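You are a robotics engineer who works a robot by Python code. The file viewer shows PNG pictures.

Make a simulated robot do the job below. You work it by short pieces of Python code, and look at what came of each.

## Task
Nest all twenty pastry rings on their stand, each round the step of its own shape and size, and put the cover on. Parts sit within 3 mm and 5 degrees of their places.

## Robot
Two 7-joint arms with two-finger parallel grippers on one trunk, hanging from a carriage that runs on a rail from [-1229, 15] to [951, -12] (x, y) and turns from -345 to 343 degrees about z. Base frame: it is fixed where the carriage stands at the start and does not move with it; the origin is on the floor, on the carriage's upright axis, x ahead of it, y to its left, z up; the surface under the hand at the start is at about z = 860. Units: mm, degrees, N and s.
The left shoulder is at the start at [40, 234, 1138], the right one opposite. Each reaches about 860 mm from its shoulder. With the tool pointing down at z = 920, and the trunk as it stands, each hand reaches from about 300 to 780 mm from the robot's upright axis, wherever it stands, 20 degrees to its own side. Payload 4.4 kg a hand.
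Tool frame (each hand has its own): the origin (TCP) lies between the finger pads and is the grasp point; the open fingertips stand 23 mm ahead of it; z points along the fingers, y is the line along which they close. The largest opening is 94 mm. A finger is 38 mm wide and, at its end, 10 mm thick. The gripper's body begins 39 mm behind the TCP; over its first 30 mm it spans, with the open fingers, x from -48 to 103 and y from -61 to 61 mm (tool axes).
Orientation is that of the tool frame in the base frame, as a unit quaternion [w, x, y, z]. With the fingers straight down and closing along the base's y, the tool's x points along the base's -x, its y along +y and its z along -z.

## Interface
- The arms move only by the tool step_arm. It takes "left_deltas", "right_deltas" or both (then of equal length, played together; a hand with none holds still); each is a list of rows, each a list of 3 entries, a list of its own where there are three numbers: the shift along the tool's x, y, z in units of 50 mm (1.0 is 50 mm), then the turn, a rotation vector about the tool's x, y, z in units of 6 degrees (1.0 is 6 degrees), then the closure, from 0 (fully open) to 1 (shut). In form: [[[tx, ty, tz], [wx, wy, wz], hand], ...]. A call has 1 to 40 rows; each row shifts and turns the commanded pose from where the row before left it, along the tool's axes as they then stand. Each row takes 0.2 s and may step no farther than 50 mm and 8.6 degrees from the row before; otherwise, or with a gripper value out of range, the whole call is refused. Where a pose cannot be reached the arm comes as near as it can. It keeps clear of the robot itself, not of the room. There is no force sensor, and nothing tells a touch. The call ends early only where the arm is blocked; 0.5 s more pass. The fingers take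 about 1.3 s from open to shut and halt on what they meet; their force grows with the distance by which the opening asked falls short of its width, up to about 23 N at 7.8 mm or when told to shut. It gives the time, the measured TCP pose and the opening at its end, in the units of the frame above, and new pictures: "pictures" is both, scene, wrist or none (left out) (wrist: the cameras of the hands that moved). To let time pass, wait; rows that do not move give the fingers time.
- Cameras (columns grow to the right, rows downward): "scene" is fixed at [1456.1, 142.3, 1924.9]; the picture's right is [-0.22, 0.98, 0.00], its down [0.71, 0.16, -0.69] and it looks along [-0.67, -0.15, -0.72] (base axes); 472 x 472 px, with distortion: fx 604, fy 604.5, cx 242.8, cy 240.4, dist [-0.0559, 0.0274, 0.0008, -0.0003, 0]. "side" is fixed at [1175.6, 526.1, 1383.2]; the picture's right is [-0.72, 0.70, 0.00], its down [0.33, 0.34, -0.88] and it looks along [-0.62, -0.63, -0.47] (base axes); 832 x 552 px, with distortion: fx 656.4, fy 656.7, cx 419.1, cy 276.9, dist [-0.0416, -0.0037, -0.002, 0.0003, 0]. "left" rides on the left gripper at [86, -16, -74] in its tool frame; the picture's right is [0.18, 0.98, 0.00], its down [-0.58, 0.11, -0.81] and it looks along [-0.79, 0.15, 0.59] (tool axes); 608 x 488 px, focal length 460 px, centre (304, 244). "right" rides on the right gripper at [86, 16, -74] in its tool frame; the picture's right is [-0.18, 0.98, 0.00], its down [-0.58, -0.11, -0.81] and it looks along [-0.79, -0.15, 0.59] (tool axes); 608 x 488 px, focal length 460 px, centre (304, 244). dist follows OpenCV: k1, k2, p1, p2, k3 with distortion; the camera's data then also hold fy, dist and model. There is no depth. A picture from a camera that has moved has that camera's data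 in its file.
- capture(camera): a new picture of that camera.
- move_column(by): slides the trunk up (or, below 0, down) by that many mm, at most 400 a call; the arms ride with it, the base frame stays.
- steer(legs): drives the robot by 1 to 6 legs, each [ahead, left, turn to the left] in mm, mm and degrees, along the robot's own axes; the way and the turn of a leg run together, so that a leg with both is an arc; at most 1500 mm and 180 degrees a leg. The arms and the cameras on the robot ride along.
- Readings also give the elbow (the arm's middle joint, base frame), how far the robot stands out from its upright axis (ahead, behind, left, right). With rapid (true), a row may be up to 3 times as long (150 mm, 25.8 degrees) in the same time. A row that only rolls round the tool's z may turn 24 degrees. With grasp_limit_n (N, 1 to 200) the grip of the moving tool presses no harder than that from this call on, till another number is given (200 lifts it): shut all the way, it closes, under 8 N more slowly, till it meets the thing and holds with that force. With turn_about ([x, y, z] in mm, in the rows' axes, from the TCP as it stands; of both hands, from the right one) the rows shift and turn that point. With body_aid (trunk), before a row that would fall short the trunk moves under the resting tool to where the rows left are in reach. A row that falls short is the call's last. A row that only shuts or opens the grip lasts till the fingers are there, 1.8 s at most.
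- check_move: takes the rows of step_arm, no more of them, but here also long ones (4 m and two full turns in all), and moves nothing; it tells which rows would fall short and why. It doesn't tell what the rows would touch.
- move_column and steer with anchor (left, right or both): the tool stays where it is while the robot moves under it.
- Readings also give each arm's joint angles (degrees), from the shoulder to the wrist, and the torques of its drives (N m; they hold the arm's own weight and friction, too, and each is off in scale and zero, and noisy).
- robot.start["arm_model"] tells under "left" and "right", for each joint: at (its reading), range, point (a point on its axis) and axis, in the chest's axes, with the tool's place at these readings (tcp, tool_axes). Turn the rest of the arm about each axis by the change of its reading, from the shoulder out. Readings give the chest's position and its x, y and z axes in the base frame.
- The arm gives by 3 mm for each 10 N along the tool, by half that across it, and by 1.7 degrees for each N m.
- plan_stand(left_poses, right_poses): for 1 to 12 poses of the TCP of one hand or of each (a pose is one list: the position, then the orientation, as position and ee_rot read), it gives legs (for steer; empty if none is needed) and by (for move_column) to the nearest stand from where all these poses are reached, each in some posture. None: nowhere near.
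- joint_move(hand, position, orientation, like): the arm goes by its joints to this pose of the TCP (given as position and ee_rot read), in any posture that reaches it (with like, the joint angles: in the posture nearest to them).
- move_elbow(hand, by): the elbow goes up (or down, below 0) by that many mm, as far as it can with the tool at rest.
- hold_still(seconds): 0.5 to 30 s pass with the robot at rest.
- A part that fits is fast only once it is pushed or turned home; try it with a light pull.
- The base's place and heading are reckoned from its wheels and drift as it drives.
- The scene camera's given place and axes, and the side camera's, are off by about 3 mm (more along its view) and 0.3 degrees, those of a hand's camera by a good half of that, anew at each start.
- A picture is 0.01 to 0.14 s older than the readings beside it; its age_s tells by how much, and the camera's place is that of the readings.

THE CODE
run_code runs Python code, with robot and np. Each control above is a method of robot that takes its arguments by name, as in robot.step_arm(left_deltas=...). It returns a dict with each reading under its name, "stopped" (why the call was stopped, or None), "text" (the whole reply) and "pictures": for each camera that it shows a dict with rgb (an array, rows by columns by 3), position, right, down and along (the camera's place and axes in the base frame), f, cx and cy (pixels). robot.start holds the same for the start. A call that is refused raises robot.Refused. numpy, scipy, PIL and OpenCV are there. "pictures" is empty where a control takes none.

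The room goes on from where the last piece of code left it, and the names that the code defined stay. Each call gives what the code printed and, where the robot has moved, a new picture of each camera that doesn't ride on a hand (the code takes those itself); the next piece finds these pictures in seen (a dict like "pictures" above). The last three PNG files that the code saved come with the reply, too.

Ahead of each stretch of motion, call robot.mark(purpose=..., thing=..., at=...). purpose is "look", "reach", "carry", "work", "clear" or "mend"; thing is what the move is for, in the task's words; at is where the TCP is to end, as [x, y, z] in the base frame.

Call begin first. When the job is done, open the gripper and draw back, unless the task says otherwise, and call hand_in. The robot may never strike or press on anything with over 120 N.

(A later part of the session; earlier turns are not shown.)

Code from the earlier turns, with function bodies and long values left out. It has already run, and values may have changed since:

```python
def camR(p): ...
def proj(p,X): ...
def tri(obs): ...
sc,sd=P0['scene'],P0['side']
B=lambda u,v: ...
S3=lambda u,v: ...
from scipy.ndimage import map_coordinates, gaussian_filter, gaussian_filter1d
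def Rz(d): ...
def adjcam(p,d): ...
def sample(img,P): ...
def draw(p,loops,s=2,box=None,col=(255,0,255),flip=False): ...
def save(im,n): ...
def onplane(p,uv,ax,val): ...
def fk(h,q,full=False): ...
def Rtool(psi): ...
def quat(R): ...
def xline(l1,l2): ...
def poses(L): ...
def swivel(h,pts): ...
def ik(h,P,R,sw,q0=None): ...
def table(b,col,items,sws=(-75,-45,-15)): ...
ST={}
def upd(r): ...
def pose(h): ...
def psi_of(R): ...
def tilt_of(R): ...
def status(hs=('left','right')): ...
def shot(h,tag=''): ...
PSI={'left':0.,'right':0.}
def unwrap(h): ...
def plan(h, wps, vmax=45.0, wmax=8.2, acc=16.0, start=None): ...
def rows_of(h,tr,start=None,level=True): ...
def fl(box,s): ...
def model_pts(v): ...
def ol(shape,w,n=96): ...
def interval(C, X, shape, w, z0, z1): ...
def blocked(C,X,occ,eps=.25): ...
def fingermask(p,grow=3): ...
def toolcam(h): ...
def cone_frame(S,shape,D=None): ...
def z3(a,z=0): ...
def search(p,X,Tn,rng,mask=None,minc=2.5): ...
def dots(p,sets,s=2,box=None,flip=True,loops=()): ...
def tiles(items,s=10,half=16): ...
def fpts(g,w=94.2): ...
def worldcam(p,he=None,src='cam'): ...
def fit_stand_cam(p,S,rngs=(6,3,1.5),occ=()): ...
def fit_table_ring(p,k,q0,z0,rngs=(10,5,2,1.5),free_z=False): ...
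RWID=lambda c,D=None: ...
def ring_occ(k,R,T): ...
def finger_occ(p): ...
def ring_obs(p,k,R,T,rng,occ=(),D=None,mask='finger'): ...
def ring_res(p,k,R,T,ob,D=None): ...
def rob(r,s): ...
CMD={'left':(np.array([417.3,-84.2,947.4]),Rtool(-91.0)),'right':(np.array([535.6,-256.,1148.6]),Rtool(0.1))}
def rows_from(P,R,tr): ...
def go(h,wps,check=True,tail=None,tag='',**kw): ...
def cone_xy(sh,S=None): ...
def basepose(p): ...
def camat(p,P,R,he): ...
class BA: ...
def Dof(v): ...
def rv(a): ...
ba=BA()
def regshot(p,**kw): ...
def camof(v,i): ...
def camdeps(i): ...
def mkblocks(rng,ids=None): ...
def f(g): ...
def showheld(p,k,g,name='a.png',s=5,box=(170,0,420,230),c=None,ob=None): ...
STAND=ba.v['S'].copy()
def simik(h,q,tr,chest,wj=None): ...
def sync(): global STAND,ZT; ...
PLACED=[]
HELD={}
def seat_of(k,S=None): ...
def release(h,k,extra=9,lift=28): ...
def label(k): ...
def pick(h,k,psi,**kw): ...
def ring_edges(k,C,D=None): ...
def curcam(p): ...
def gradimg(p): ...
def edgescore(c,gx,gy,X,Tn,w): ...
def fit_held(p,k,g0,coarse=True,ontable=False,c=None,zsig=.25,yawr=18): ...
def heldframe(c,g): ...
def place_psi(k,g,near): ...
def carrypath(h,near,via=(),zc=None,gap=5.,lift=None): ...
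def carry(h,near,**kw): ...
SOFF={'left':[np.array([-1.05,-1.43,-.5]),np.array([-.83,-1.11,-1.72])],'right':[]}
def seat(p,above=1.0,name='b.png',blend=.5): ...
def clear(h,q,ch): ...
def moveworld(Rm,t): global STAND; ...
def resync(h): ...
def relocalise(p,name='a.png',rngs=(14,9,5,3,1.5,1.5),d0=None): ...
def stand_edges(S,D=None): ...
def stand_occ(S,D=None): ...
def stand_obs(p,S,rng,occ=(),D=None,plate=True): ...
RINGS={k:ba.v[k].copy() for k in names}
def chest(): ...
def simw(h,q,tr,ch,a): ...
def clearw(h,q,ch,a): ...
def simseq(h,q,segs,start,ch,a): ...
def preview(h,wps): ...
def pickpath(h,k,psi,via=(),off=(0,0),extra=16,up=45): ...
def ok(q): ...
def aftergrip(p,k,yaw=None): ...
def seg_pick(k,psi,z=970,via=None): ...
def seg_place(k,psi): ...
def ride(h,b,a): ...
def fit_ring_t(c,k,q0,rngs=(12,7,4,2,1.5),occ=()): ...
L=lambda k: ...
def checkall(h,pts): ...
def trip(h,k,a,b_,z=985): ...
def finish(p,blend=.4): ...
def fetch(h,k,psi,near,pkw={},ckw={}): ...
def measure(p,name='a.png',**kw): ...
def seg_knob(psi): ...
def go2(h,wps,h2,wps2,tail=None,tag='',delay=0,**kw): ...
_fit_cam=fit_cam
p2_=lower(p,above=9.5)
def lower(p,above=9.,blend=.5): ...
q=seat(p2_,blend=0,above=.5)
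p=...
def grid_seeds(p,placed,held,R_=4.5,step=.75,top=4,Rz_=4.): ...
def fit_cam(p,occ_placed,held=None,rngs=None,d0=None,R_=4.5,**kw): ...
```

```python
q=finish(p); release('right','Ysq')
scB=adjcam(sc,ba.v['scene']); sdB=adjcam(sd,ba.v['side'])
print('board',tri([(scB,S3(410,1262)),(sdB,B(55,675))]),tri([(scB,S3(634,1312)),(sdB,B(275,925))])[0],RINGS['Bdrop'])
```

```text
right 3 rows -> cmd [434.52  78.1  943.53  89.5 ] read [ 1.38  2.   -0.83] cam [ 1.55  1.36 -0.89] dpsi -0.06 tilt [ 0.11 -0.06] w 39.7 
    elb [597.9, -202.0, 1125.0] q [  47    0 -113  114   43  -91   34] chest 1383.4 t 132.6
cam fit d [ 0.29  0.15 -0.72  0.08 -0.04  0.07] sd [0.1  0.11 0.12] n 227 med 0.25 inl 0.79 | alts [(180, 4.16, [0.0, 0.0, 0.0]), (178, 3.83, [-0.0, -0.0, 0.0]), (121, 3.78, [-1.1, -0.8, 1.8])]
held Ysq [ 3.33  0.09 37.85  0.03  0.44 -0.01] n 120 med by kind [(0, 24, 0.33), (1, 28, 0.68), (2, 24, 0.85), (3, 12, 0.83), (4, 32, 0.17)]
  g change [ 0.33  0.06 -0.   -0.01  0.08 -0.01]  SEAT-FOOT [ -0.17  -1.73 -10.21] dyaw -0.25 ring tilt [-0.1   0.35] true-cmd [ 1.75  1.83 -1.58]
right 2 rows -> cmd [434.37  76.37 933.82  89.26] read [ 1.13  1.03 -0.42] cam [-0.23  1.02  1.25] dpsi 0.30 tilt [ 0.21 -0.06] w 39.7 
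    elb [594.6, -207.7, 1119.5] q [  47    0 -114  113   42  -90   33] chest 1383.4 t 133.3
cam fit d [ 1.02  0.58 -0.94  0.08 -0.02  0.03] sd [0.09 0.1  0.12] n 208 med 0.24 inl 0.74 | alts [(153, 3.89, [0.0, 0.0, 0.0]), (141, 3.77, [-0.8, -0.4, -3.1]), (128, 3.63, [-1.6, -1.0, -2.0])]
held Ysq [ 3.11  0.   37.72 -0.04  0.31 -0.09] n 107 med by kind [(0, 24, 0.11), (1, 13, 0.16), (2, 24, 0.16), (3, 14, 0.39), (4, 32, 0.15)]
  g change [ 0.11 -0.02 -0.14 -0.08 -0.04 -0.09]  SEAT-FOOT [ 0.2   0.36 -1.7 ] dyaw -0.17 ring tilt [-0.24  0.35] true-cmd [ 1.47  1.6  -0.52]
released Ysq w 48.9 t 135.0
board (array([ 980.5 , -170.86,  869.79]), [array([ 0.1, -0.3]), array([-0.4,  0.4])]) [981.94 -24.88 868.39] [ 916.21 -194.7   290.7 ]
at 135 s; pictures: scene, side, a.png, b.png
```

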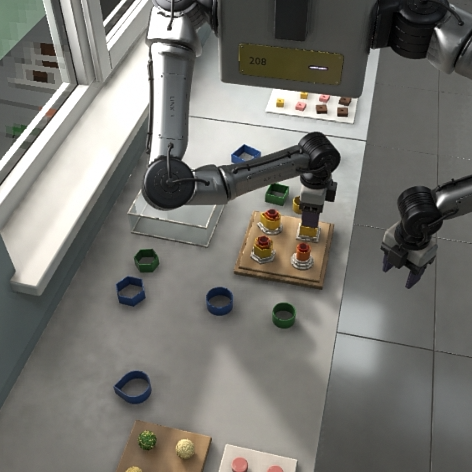

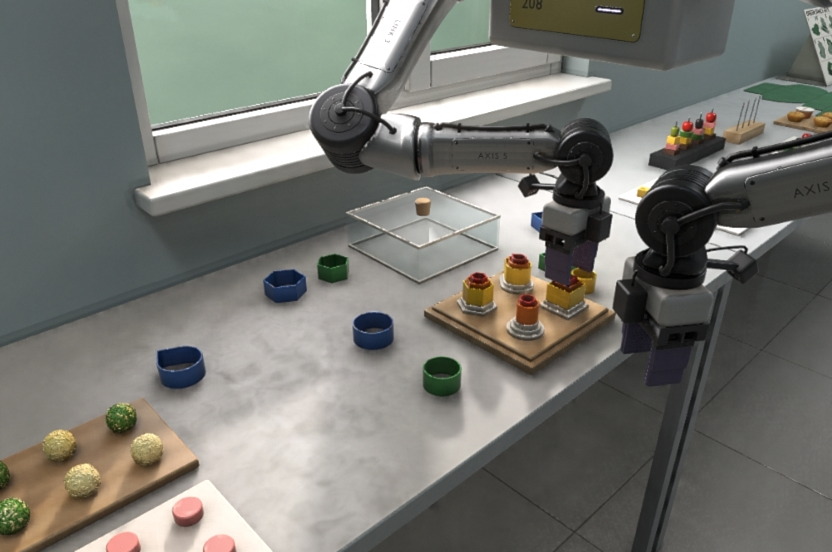

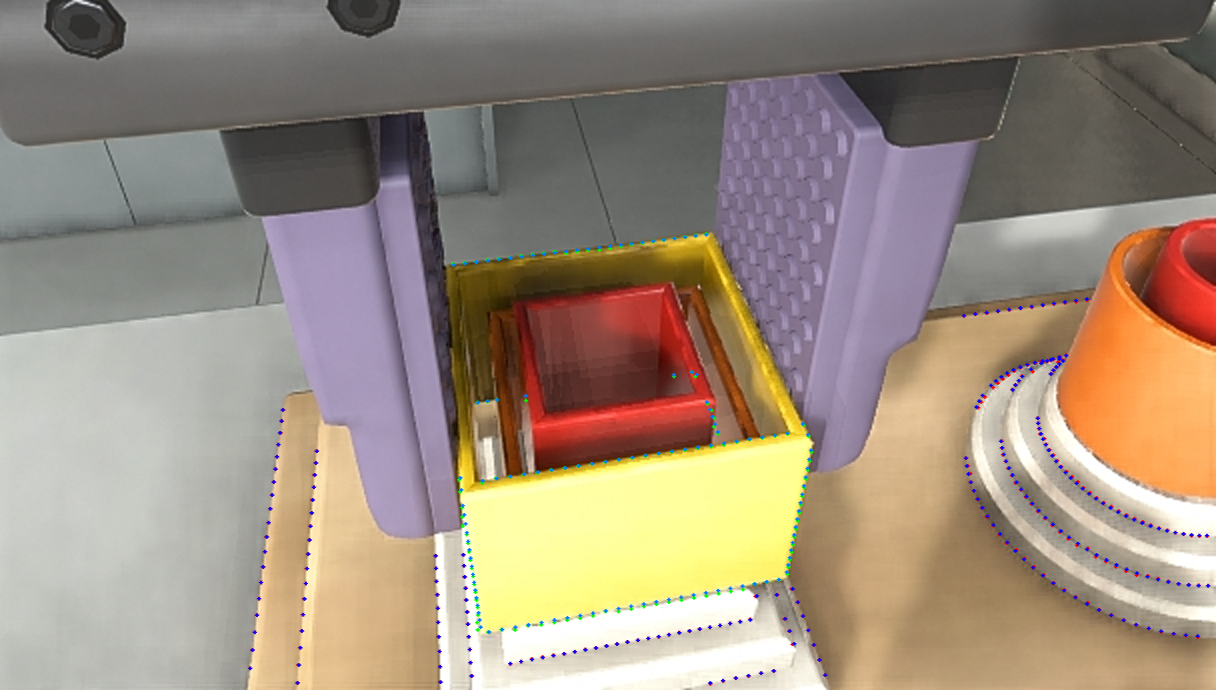

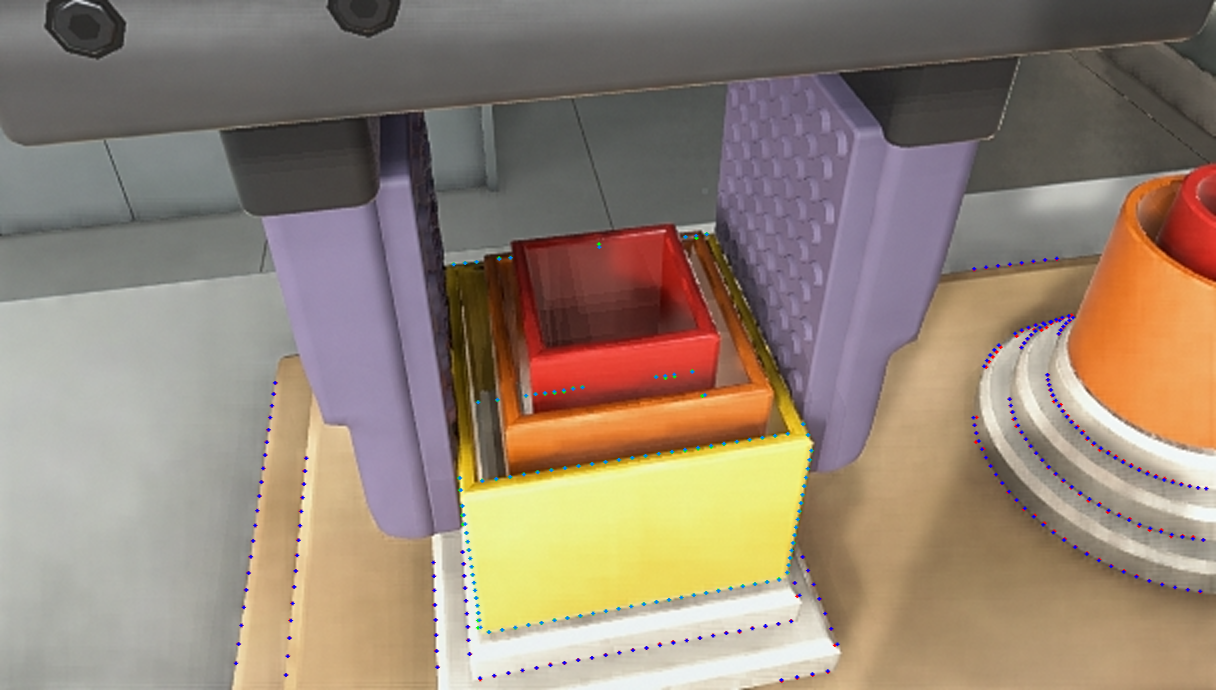

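```python
p=pick('right','Bdrop',95,via=[dict(p=[480,50,976],r=25),dict(p=[850,-158,965],psi=95,r=50)],extra=15); g=aftergrip(p,'Bdrop')
```

```text
preview  n=18 margin j6:22 clear wall 78 elbow [ 658. -318. 1220.] sw 6 ikerr 0.0
right 19 rows -> cmd [ 916.21 -194.7   899.52   95.  ] read [ 1.69  2.3  -0.42] cam [0.96 1.78 0.5 ] dpsi 0.16 tilt [-0.02  0.15] w 58.9 
    elb [656.3, -317.6, 1214.7] q [ 64  17 -96  44  81 -62 -64] chest 1382.9 t 140.2
held Bdrop [  0.7    0.11  38.21  -0.04   0.12 195.81] n 158 med by kind [(0, 18, 0.1), (1, 53, 0.42), (2, 24, 0.5), (3, 38, 0.19), (4, 25, 0.25)]
   foot z by readings 861.35
at 140 s; pictures: scene, side, a.png
```

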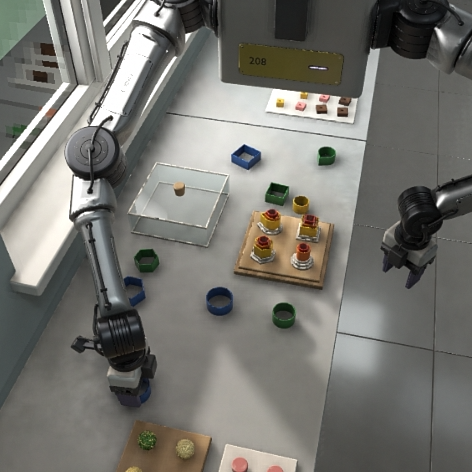

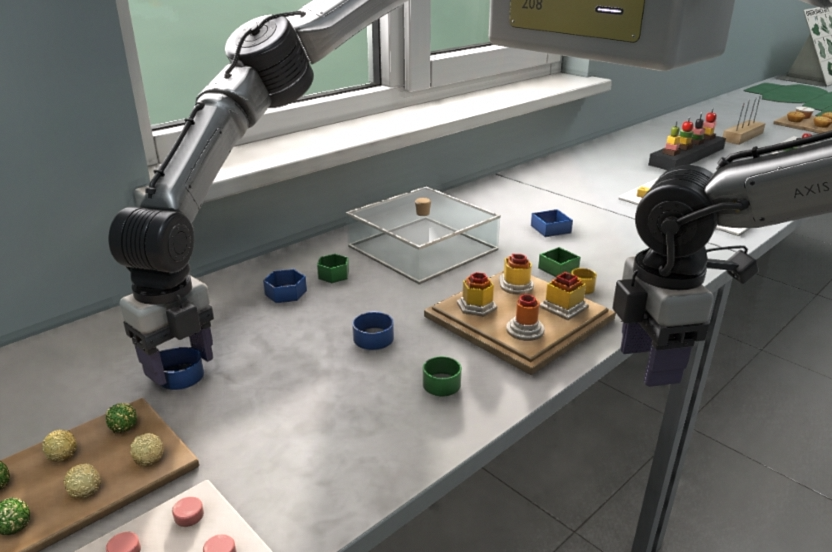

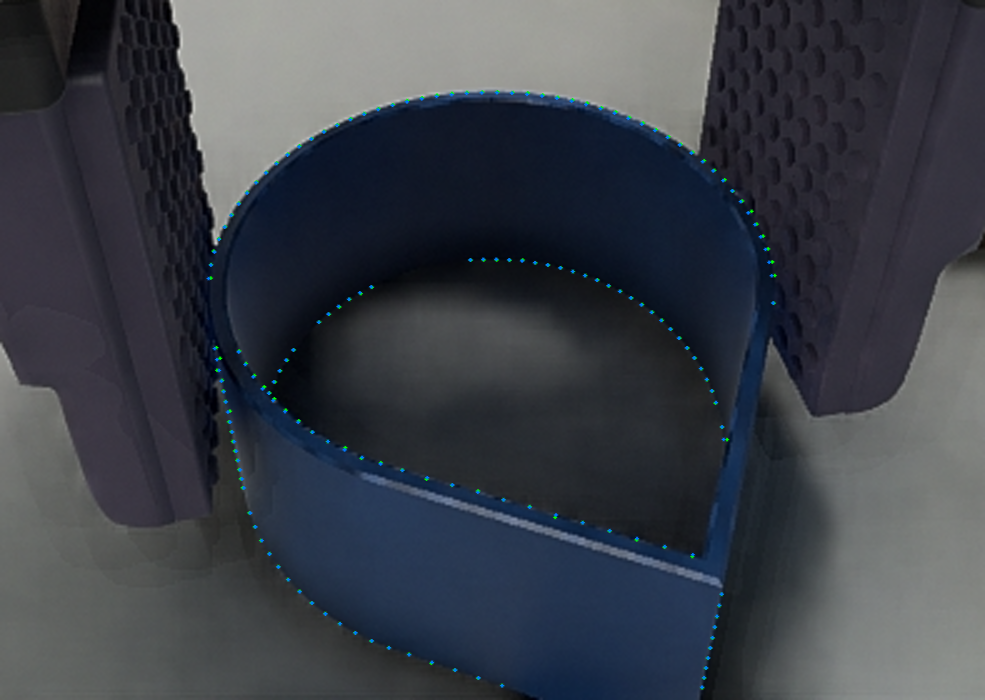

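```python
s_=seat_of('Bdrop')[1]
robot.mark(purpose='carry',thing=label('Bdrop'),at=[float(s_[0]),float(s_[1]),float(s_[2]+38)])
P=CMD['right'][0]; go('right',[dict(p=[P[0]-2,P[1],950])],tag='liftBdrop')
r=upd(robot.steer(legs=[[-205,0,0]])); print(r['stopped'],ST['robot x, y, heading'],ST['chest position'],ST['stands out'])
pl_=resync('left'); pr_=resync('right')
def relocalise(p,name='a.png'):
    h=p['hand']; c,tg,pm=fit_cam(p,PLACED,HELD.get(h),R_=7,sig=[5,5,.8,.1,.1,.4])
    P,R=basepose(p); a=(psi_of(R)-psi_of(c['TR'])+180)%360-180; Rm=Rz(a); t=P-Rm@c['TP']; t[2]=0
    save(dots(c,[(tg,(255,0,0)),(pm,(0,0,255))],2.5,(0,0,608,345)),name); print('world turn %.2f'%a,'shift at stand',Rm@STAND[:3]+t-STAND[:3]); return Rm,t
Rm,t=relocalise(pl_)
```

```text
right 4 rows -> cmd [ 914.21 -194.7   950.     95.  ] read [2.09 0.4  0.7 ] cam [-2.05  1.33  2.09] dpsi 0.03 tilt [0.05 0.12] w 58.9 
    elb [664.0, -349.0, 1246.0] q [ 68  22 -98  56  82 -66 -58] chest 1383.3 t 141.5
None [90.1, -1.0, 0.1] [88.9, -1.1, 1383.0] [680.0, 94.0, 633.0, 423.0]
left sync [394.8  286.62 984.19] psi -35.34 tilt [-0.41 -0.25] elb [300.4, 556.3, 1307.0]
right sync [ 713.86 -195.65  950.46] psi 94.76 tilt [-0.02  0.19] elb [459.5, -348.5, 1244.9]
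cam fit d [-0.33  0.24  0.1  -0.01 -0.    0.02] sd [1.07 0.9  0.66] n 97 med 0.16 inl 0.86 | alts [(83, 4.34, [0.0, 0.0, 0.0]), (83, 4.33, [0.1, -0.0, -0.0]), (83, 4.3, [0.1, -0.0, -0.0])]
world turn -0.02 shift at stand [ 0.23 -0.28  0.  ]
at 143 s; pictures: scene, side, a.png
```

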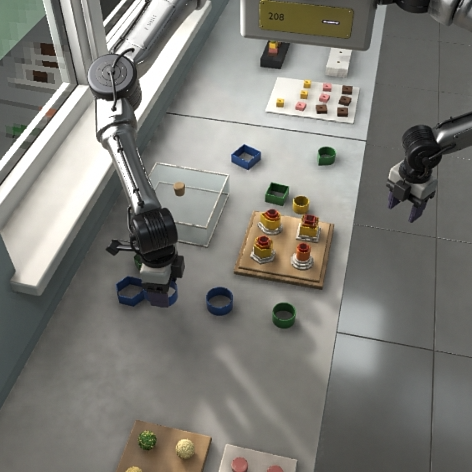

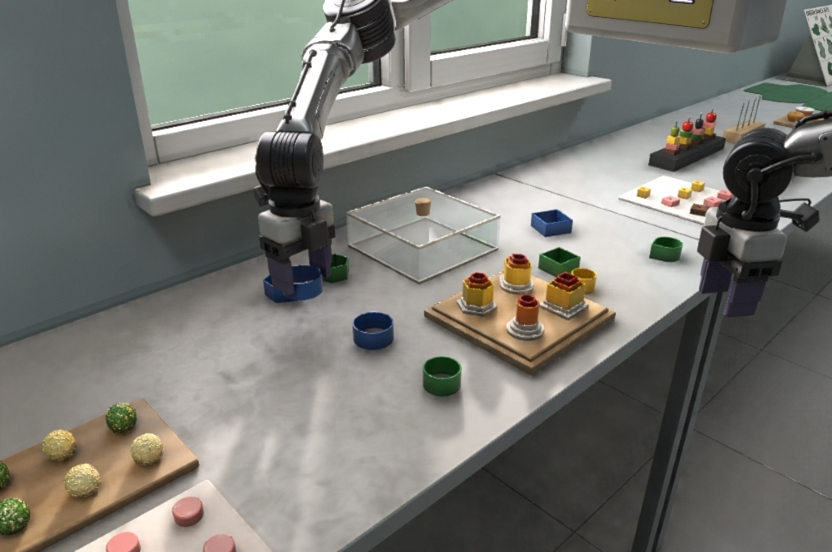

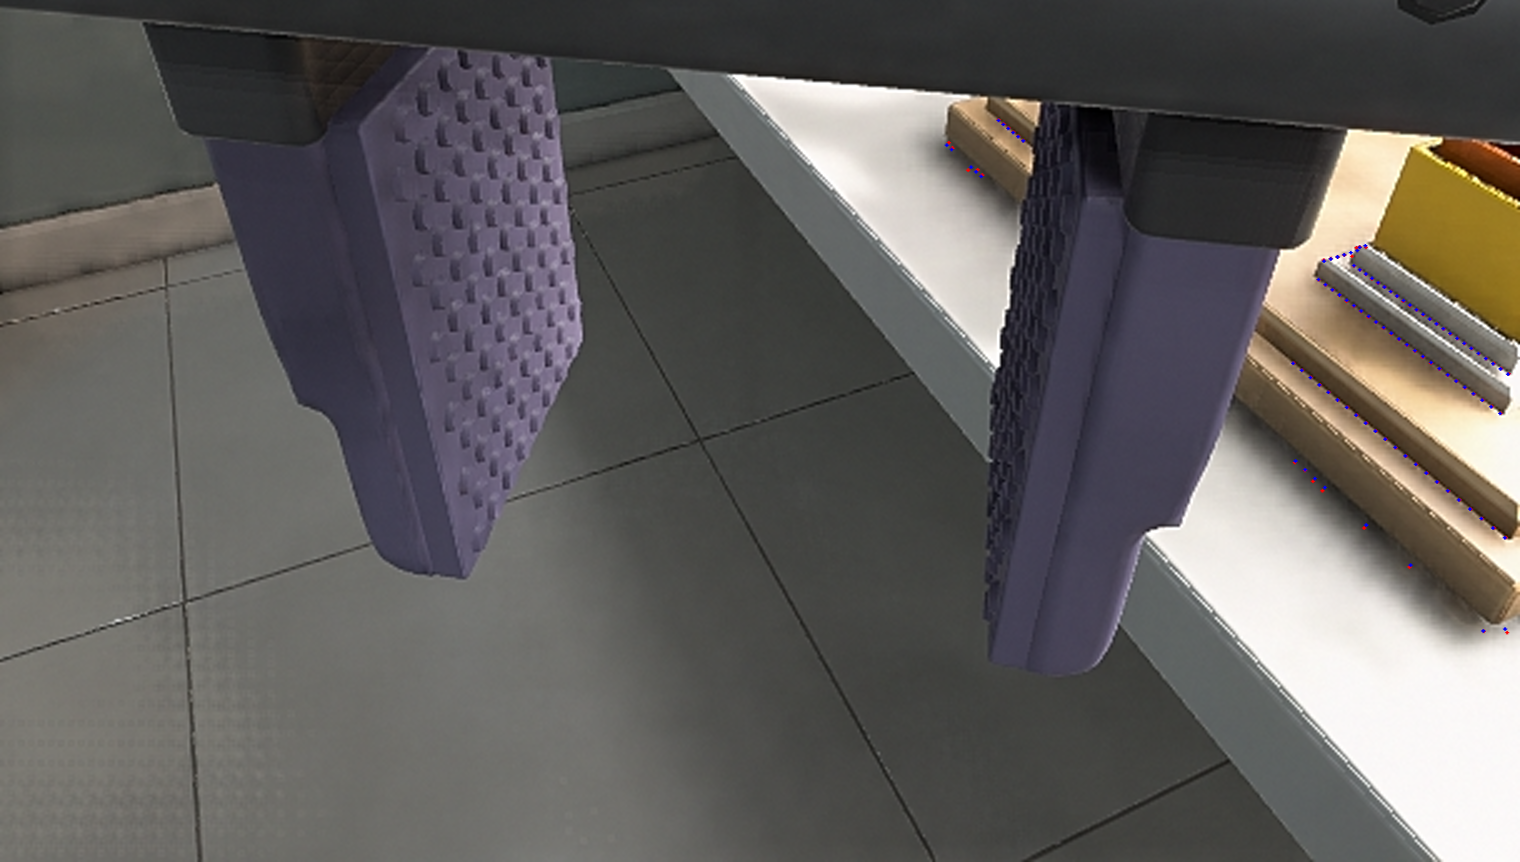

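```python
via=[dict(p=[270,105,950],psi=-33,r=70)]
x,y=RINGS['Gdrop'][:2]; s_=seat_of('Gdrop')[1]; print(RINGS['Gdrop'])
checkall('left',[([270,105,950],-33),([x,y,940],-35),([x,y,898],-35),([x,y,945],-35),([280,20,980],-65),([s_[0],s_[1],988],-97),(s_+[0,0,39],-97)])
p=fetch('left','Gdrop',-35,-97,dict(via=via,up=42),dict(lift=948,via=[dict(p=[300,22,985],psi=-70,r=60)],zc=988))
```

```text
[118.51  80.49 -28.67]
every row is in reach
  preview  n=13 margin j4:7 clear sill 420 elbow [ 306.  348. 1072.] sw -56 ikerr 0.0
left 14 rows -> cmd [118.51  80.49 898.49 -35.  ] read [-2.11  0.71  4.31] cam [-1.94  2.06  3.48] dpsi -0.31 tilt [-0.13 -0.22] w 49.5 
    elb [302.4, 349.9, 1071.4] q [  32   22 -127  130   14  -94   91] chest 1383.5 t 147.5
held Gdrop [-3.61  0.18 41.39  0.26 -0.04  5.31] n 188 med by kind [(0, 37, 0.1), (1, 53, 0.51), (2, 36, 0.35), (3, 30, 0.08), (4, 32, 0.47)]
   foot z by readings 861.0
  preview  n=13 margin j4:6 clear sill 340 elbow [ 476.  290. 1251.] sw 4 ikerr 0.0
left 13 rows -> cmd [435.25 -11.12 967.85 -96.  ] read [-1.05  1.52  1.15] cam [-1.25  1.1   1.48] dpsi 0.15 tilt [-0.43 -0.19] w 49.6 
    elb [473.2, 291.6, 1247.5] q [  70   14 -112  108   62  -71    6] chest 1383.4 t 150.7
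cam fit d [-0.04  0.   -0.38  0.03 -0.03 -0.01] sd [0.18 0.23 0.2 ] n 103 med 0.19 inl 0.93 | alts [(96, 4.34, [0.0, 0.0, 0.0]), (96, 4.04, [0.0, -0.0, 0.0]), (96, 3.96, [0.0, 0.0, -0.0])]
held Gdrop [-3.48  0.1  41.22  0.3  -0.04  5.35] n 197 med by kind [(0, 38, 0.05), (1, 53, 0.25), (2, 36, 0.48), (3, 38, 0.06), (4, 32, 0.16)]
  g change [ 0.13 -0.08 -0.17  0.04  0.    0.04]  SEAT-FOOT [  1.47  -1.28 -39.63] dyaw -0.13 ring tilt [0.08 0.2 ] true-cmd [-1.19  1.31  0.94]
at 151 s; pictures: scene, side, c.png, a.png
```

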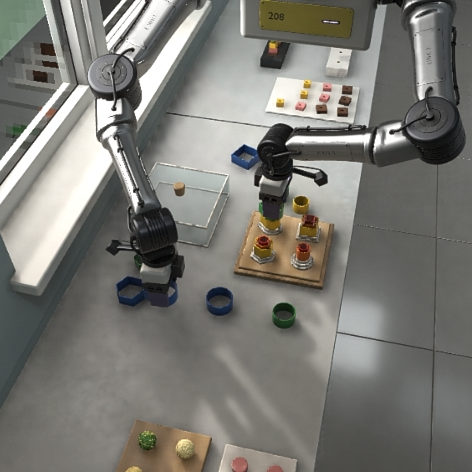

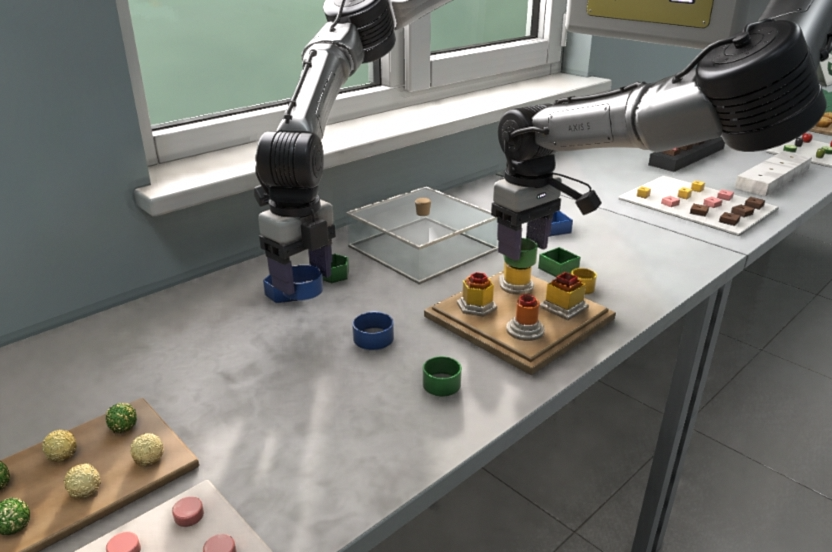

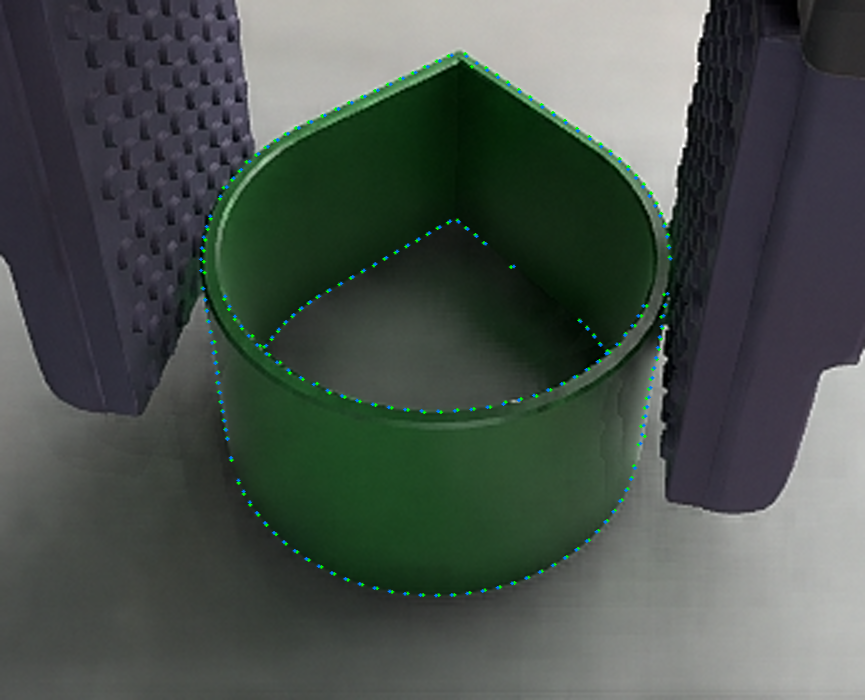

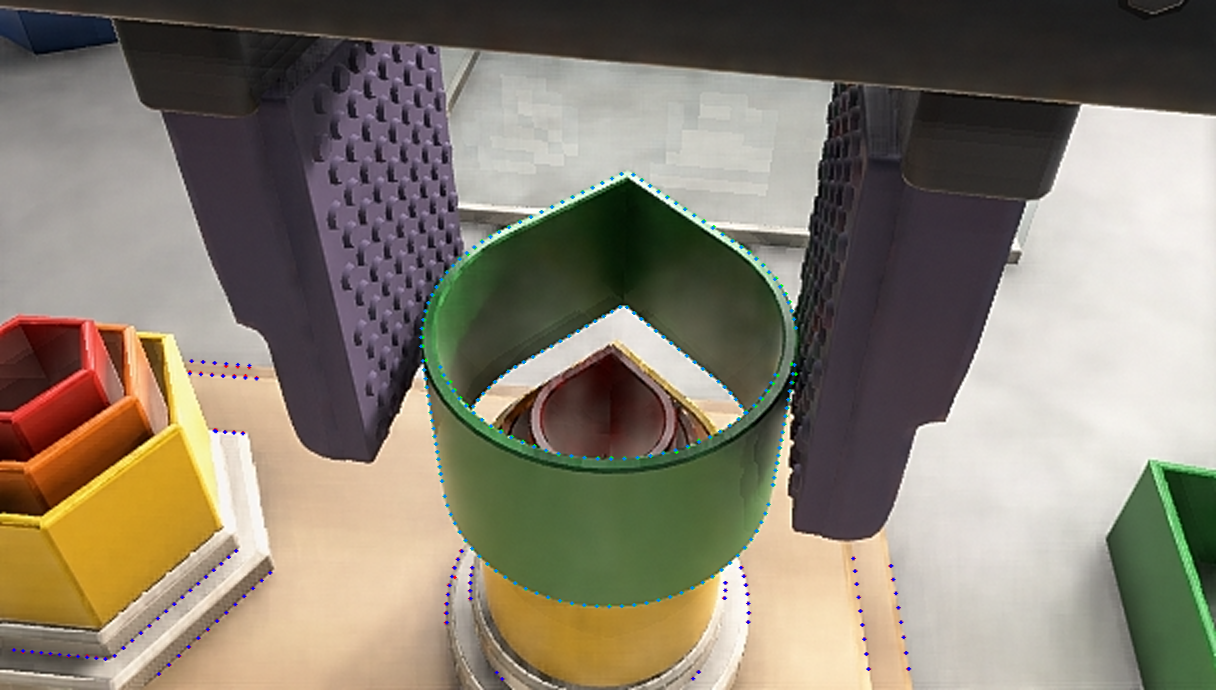

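```python
q=finish(p); release('left','Gdrop')
print(RINGS['Yrnd'],RINGS['Gsq'])
p=fetch('left','Yrnd',-72,-30,dict(via=[dict(p=[385,15,972],psi=-82,r=30)],up=48,extra=14),dict(lift=985,zc=990))
```

```text
left 4 rows -> cmd [436.73 -12.4  937.22 -96.13] read [ 0.47 -0.3   0.48] cam [1.93 0.87 0.14] dpsi 0.26 tilt [-0.36 -0.19] w 49.6 
    elb [466.2, 286.6, 1230.0] q [  67   13 -114  103   60  -69    5] chest 1383.4 t 152.1
cam fit d [-1.3   0.51 -0.89  0.02 -0.01  0.02] sd [0.12 0.12 0.14] n 130 med 0.18 inl 0.94 | alts [(122, 4.17, [0.0, 0.0, 0.0]), (75, 3.94, [0.5, 3.7, 1.4]), (63, 3.76, [-0.3, 3.5, 2.3])]
held Gdrop [-3.45  0.11 41.18  0.32 -0.06  5.4 ] n 183 med by kind [(0, 38, 0.14), (1, 53, 0.33), (2, 36, 0.31), (3, 24, 0.56), (4, 32, 0.08)]
  g change [ 0.09 -0.03 -0.12  0.04 -0.02  0.07]  SEAT-FOOT [-1.11  0.52 -7.48] dyaw -0.22 ring tilt [0.07 0.22] true-cmd [-0.1   0.8  -0.58]
left 2 rows -> cmd [435.64 -11.88 930.23 -96.35] read [-0.04  0.18  0.67] cam [1.26 0.55 0.18] dpsi -0.05 tilt [-0.25 -0.22] w 49.6 
    elb [467.9, 287.1, 1225.1] q [  67   13 -114  103   60  -69    4] chest 1383.4 t 152.8
cam fit d [-0.97  0.91 -0.07  0.   -0.02  0.02] sd [0.11 0.13 0.13] n 107 med 0.13 inl 0.90 | alts [(96, 4.13, [0.0, 0.0, 0.0]), (83, 3.79, [0.4, 2.7, 1.0]), (62, 3.79, [-0.4, 3.8, -1.8])]
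held Gdrop [-3.43  0.13 41.23  0.25  0.01  7.04] n 157 med by kind [(0, 38, 0.17), (1, 38, 0.58), (2, 36, 0.36), (3, 13, 0.73), (4, 32, 0.14)]
  g change [ 0.11 -0.01 -0.07 -0.02  0.05  1.65]  SEAT-FOOT [ 0.25 -0.53 -1.51] dyaw -1.32 ring tilt [0.06 0.24] true-cmd [-0.36  1.27  0.36]
released Gdrop w 58.8 t 154.5
[331.62  41.65 210.  ] [304.39 -24.85  82.3 ]
  preview  n= 8 margin j4:22 clear sill 341 elbow [ 423.  334. 1174.] sw -6 ikerr 0.0
left 9 rows -> cmd [331.62  41.65 898.13 -72.  ] read [-0.72  1.55  2.17] cam [-0.42  0.24  3.01] dpsi -0.07 tilt [-0.39 -0.24] w 40.6 
    elb [420.8, 336.6, 1172.9] q [  57   20 -118  116   43  -74   39] chest 1382.6 t 157.6
held Yrnd [-1.26  0.17 40.17  0.41  0.12  0.  ] n 190 med by kind [(0, 39, 0.08), (1, 52, 0.33), (2, 37, 0.33), (3, 30, 0.18), (4, 32, 0.53)]
   foot z by readings 860.56
  preview  n=11 margin j4:18 clear sill 382 elbow [ 442.  374. 1231.] sw -3 ikerr 0.0
left 11 rows -> cmd [527.16  73.29 972.29 -30.  ] read [-0.86 -1.89  2.11] cam [-1.08 -1.16  0.53] dpsi -0.10 tilt [-0.5  -0.45] w 40.5 
    elb [441.8, 377.0, 1232.6] q [ 65  27 -99 101  64 -75  49] chest 1382.8 t 160.2
cam fit d [-0.29  0.73 -0.27  0.02 -0.   -0.02] sd [0.2  0.15 0.16] n 192 med 0.20 inl 0.87 | alts [(167, 3.9, [0.0, 0.0, 0.0]), (153, 3.87, [-0.6, 0.5, 0.8]), (112, 3.54, [-0.8, 0.6, 1.1])]
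held Yrnd [-1.2   0.14 40.13  0.41  0.09  0.  ] n 182 med by kind [(0, 39, 0.08), (1, 51, 0.1), (2, 37, 0.18), (3, 30, 0.06), (4, 25, 0.16)]
  g change [ 0.05 -0.03 -0.04  0.   -0.03 -0.  ]  SEAT-FOOT [  1.3    2.32 -39.3 ] dyaw 0.00 ring tilt [ 0.41 -0.04] true-cmd [-1.26 -0.79  1.04]
at 160 s; pictures: scene, side, b.png, c.png, a.png
```

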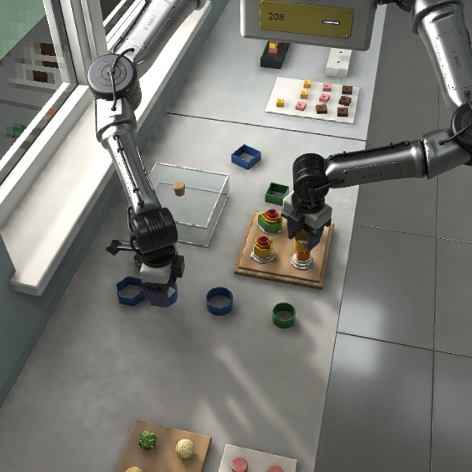

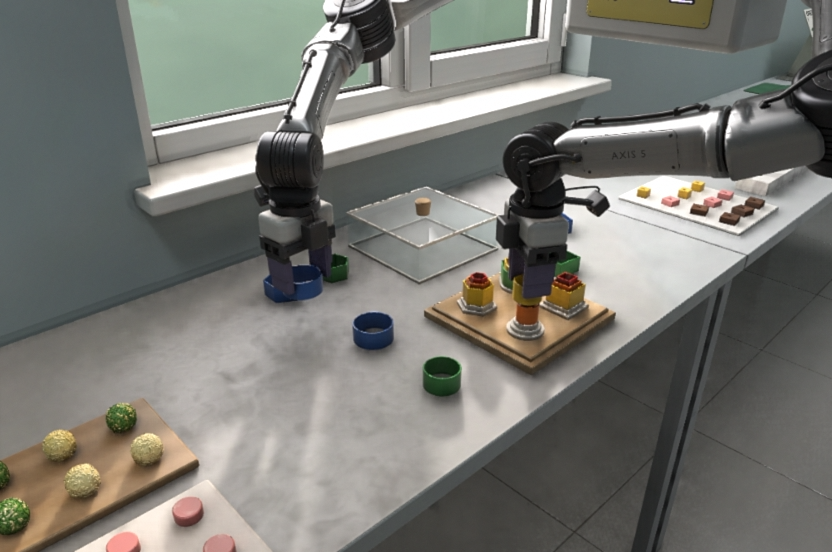

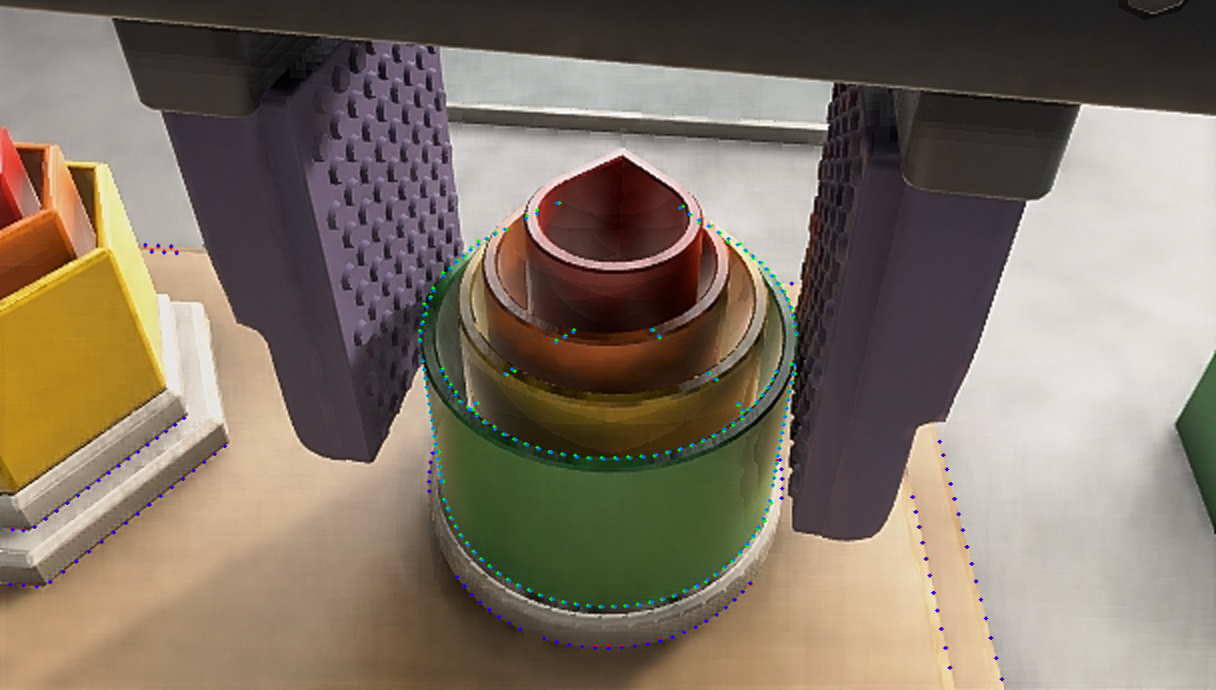

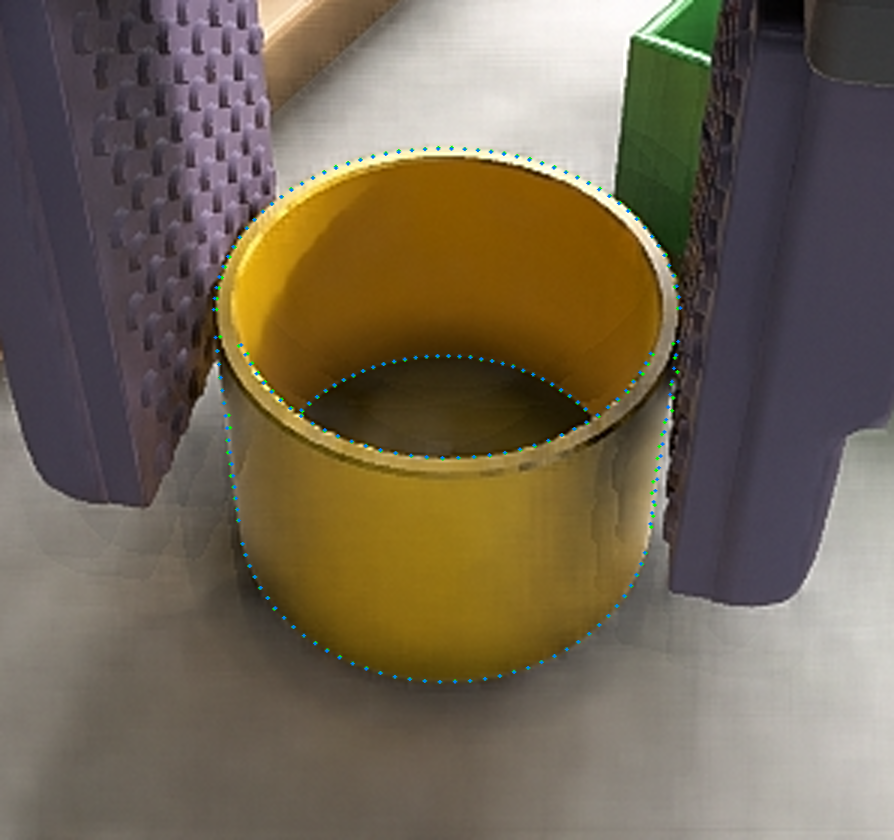

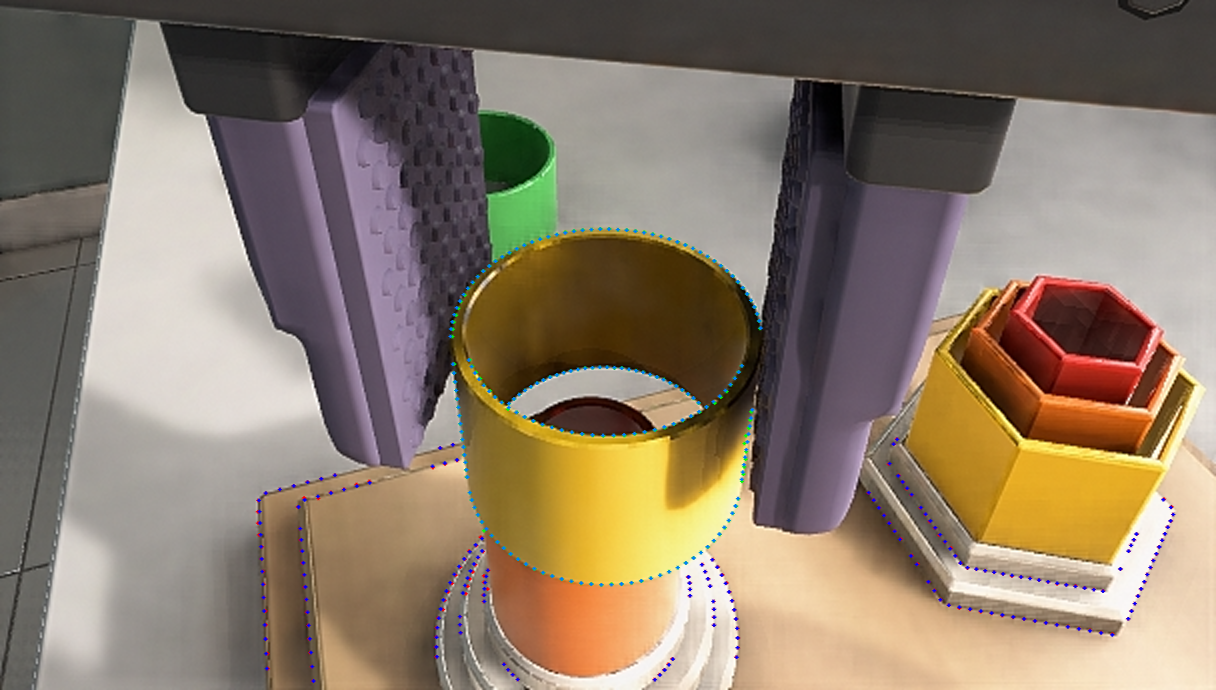

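```python
q=finish(p); release('left','Yrnd')
p=fetch('left','Gsq',-7.7,0,dict(via=[dict(p=[490,57,976],psi=-26,r=20),dict(p=[345,-7,974],psi=-9,r=30)],up=48,extra=15),dict(lift=985,zc=990))
```

```text
left 4 rows -> cmd [528.22  75.06 941.99 -30.  ] read [-1.42  1.04  0.31] cam [-1.62  1.13 -0.05] dpsi -0.22 tilt [-0.59 -0.34] w 40.5 
    elb [435.7, 371.6, 1216.5] q [  62   26 -100   97   62  -72   47] chest 1382.8 t 161.4
cam fit d [-0.1   0.07 -0.36 -0.03 -0.01  0.05] sd [0.13 0.11 0.17] n 159 med 0.20 inl 0.83 | alts [(102, 4.14, [-1.2, 1.5, -2.1]), (100, 4.01, [-0.2, 1.4, -2.5]), (132, 3.99, [0.0, 0.0, 0.0])]
held Yrnd [-1.21  0.14 40.15  0.4   0.11  0.  ] n 161 med by kind [(0, 39, 0.15), (1, 51, 0.17), (2, 37, 0.17), (3, 8, 0.87), (4, 26, 0.29)]
  g change [ 0.02 -0.01  0.   -0.01  0.    0.  ]  SEAT-FOOT [ 0.62 -1.44 -7.72] dyaw 0.00 ring tilt [ 0.44 -0.1 ] true-cmd [-1.62  1.16 -0.23]
left 2 rows -> cmd [528.84  73.62 934.77 -30.  ] read [-0.94  0.58  1.03] cam [-0.35  1.73  0.51] dpsi -0.09 tilt [-0.5  -0.37] w 40.5 
    elb [437.7, 367.1, 1214.4] q [  63   25 -101   96   62  -71   47] chest 1383.0 t 162.2
cam fit d [-0.37 -0.26 -1.18 -0.01 -0.01  0.03] sd [0.11 0.1  0.14] n 161 med 0.15 inl 0.89 | alts [(144, 3.82, [0.0, 0.0, 0.0]), (106, 3.79, [-1.2, 1.6, -2.1]), (88, 3.74, [-0.3, 0.6, 1.0])]
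held Yrnd [-1.2   0.14 40.12  0.38  0.12  0.  ] n 149 med by kind [(0, 39, 0.1), (1, 37, 0.3), (2, 37, 0.12), (3, 10, 1.1), (4, 26, 0.37)]
  g change [ 0.03 -0.02 -0.02 -0.02  0.01  0.  ]  SEAT-FOOT [-0.59  0.3  -0.35] dyaw 0.00 ring tilt [ 0.43 -0.04] true-cmd [-1.02  0.89 -0.41]
released Yrnd w 49.4 t 163.7
  preview  n=13 margin j4:25 clear sill 314 elbow [ 387.  287. 1116.] sw -25 ikerr 0.0
left 14 rows -> cmd [304.39 -24.85 898.52  -7.7 ] read [-1.89 -1.05  2.98] cam [-2.96 -0.77  1.96] dpsi -0.14 tilt [-0.27 -0.26] w 48.9 
    elb [384.8, 289.1, 1113.7] q [  45   13 -108  112   39  -85  100] chest 1383.3 t 168.0
held Gsq [-2.52  0.18 40.03  0.22 -0.17  0.18] n 147 med by kind [(0, 24, 0.14), (1, 31, 0.08), (2, 24, 0.45), (3, 36, 0.25), (4, 32, 0.29)]
   foot z by readings 860.95
  preview  n=10 margin j4:21 clear sill 315 elbow [ 408.  394. 1192.] sw -10 ikerr 0.0
left 10 rows -> cmd [434.31  73.99 966.52  -0.87] read [-0.31 -2.09  0.88] cam [ 2.12 -1.13  1.38] dpsi -0.20 tilt [-0.43 -0.25] w 48.9 
    elb [407.7, 393.6, 1190.0] q [ 56  30 -97 115  54 -82  89] chest 1383.1 t 170.5
cam fit d [-1.46  0.04 -0.29  0.02  0.08 -0.05] sd [0.3  0.17 0.22] n 143 med 0.29 inl 0.78 | alts [(92, 4.31, [-0.4, 0.1, 0.8]), (92, 4.21, [-0.4, 0.1, 0.8]), (112, 3.85, [0.0, 0.0, 0.0])]
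held Gsq [-2.49  0.16 40.    0.23 -0.16  0.15] n 147 med by kind [(0, 24, 0.18), (1, 30, 0.08), (2, 24, 0.35), (3, 37, 0.22), (4, 32, 0.16)]
  g change [ 0.04 -0.01 -0.03  0.01  0.01 -0.02]  SEAT-FOOT [  0.25   2.86 -39.46] dyaw 0.30 ring tilt [0.35 0.06] true-cmd [-0.56 -1.57  0.84]
at 170 s; pictures: scene, side, b.png, c.png, a.png
```

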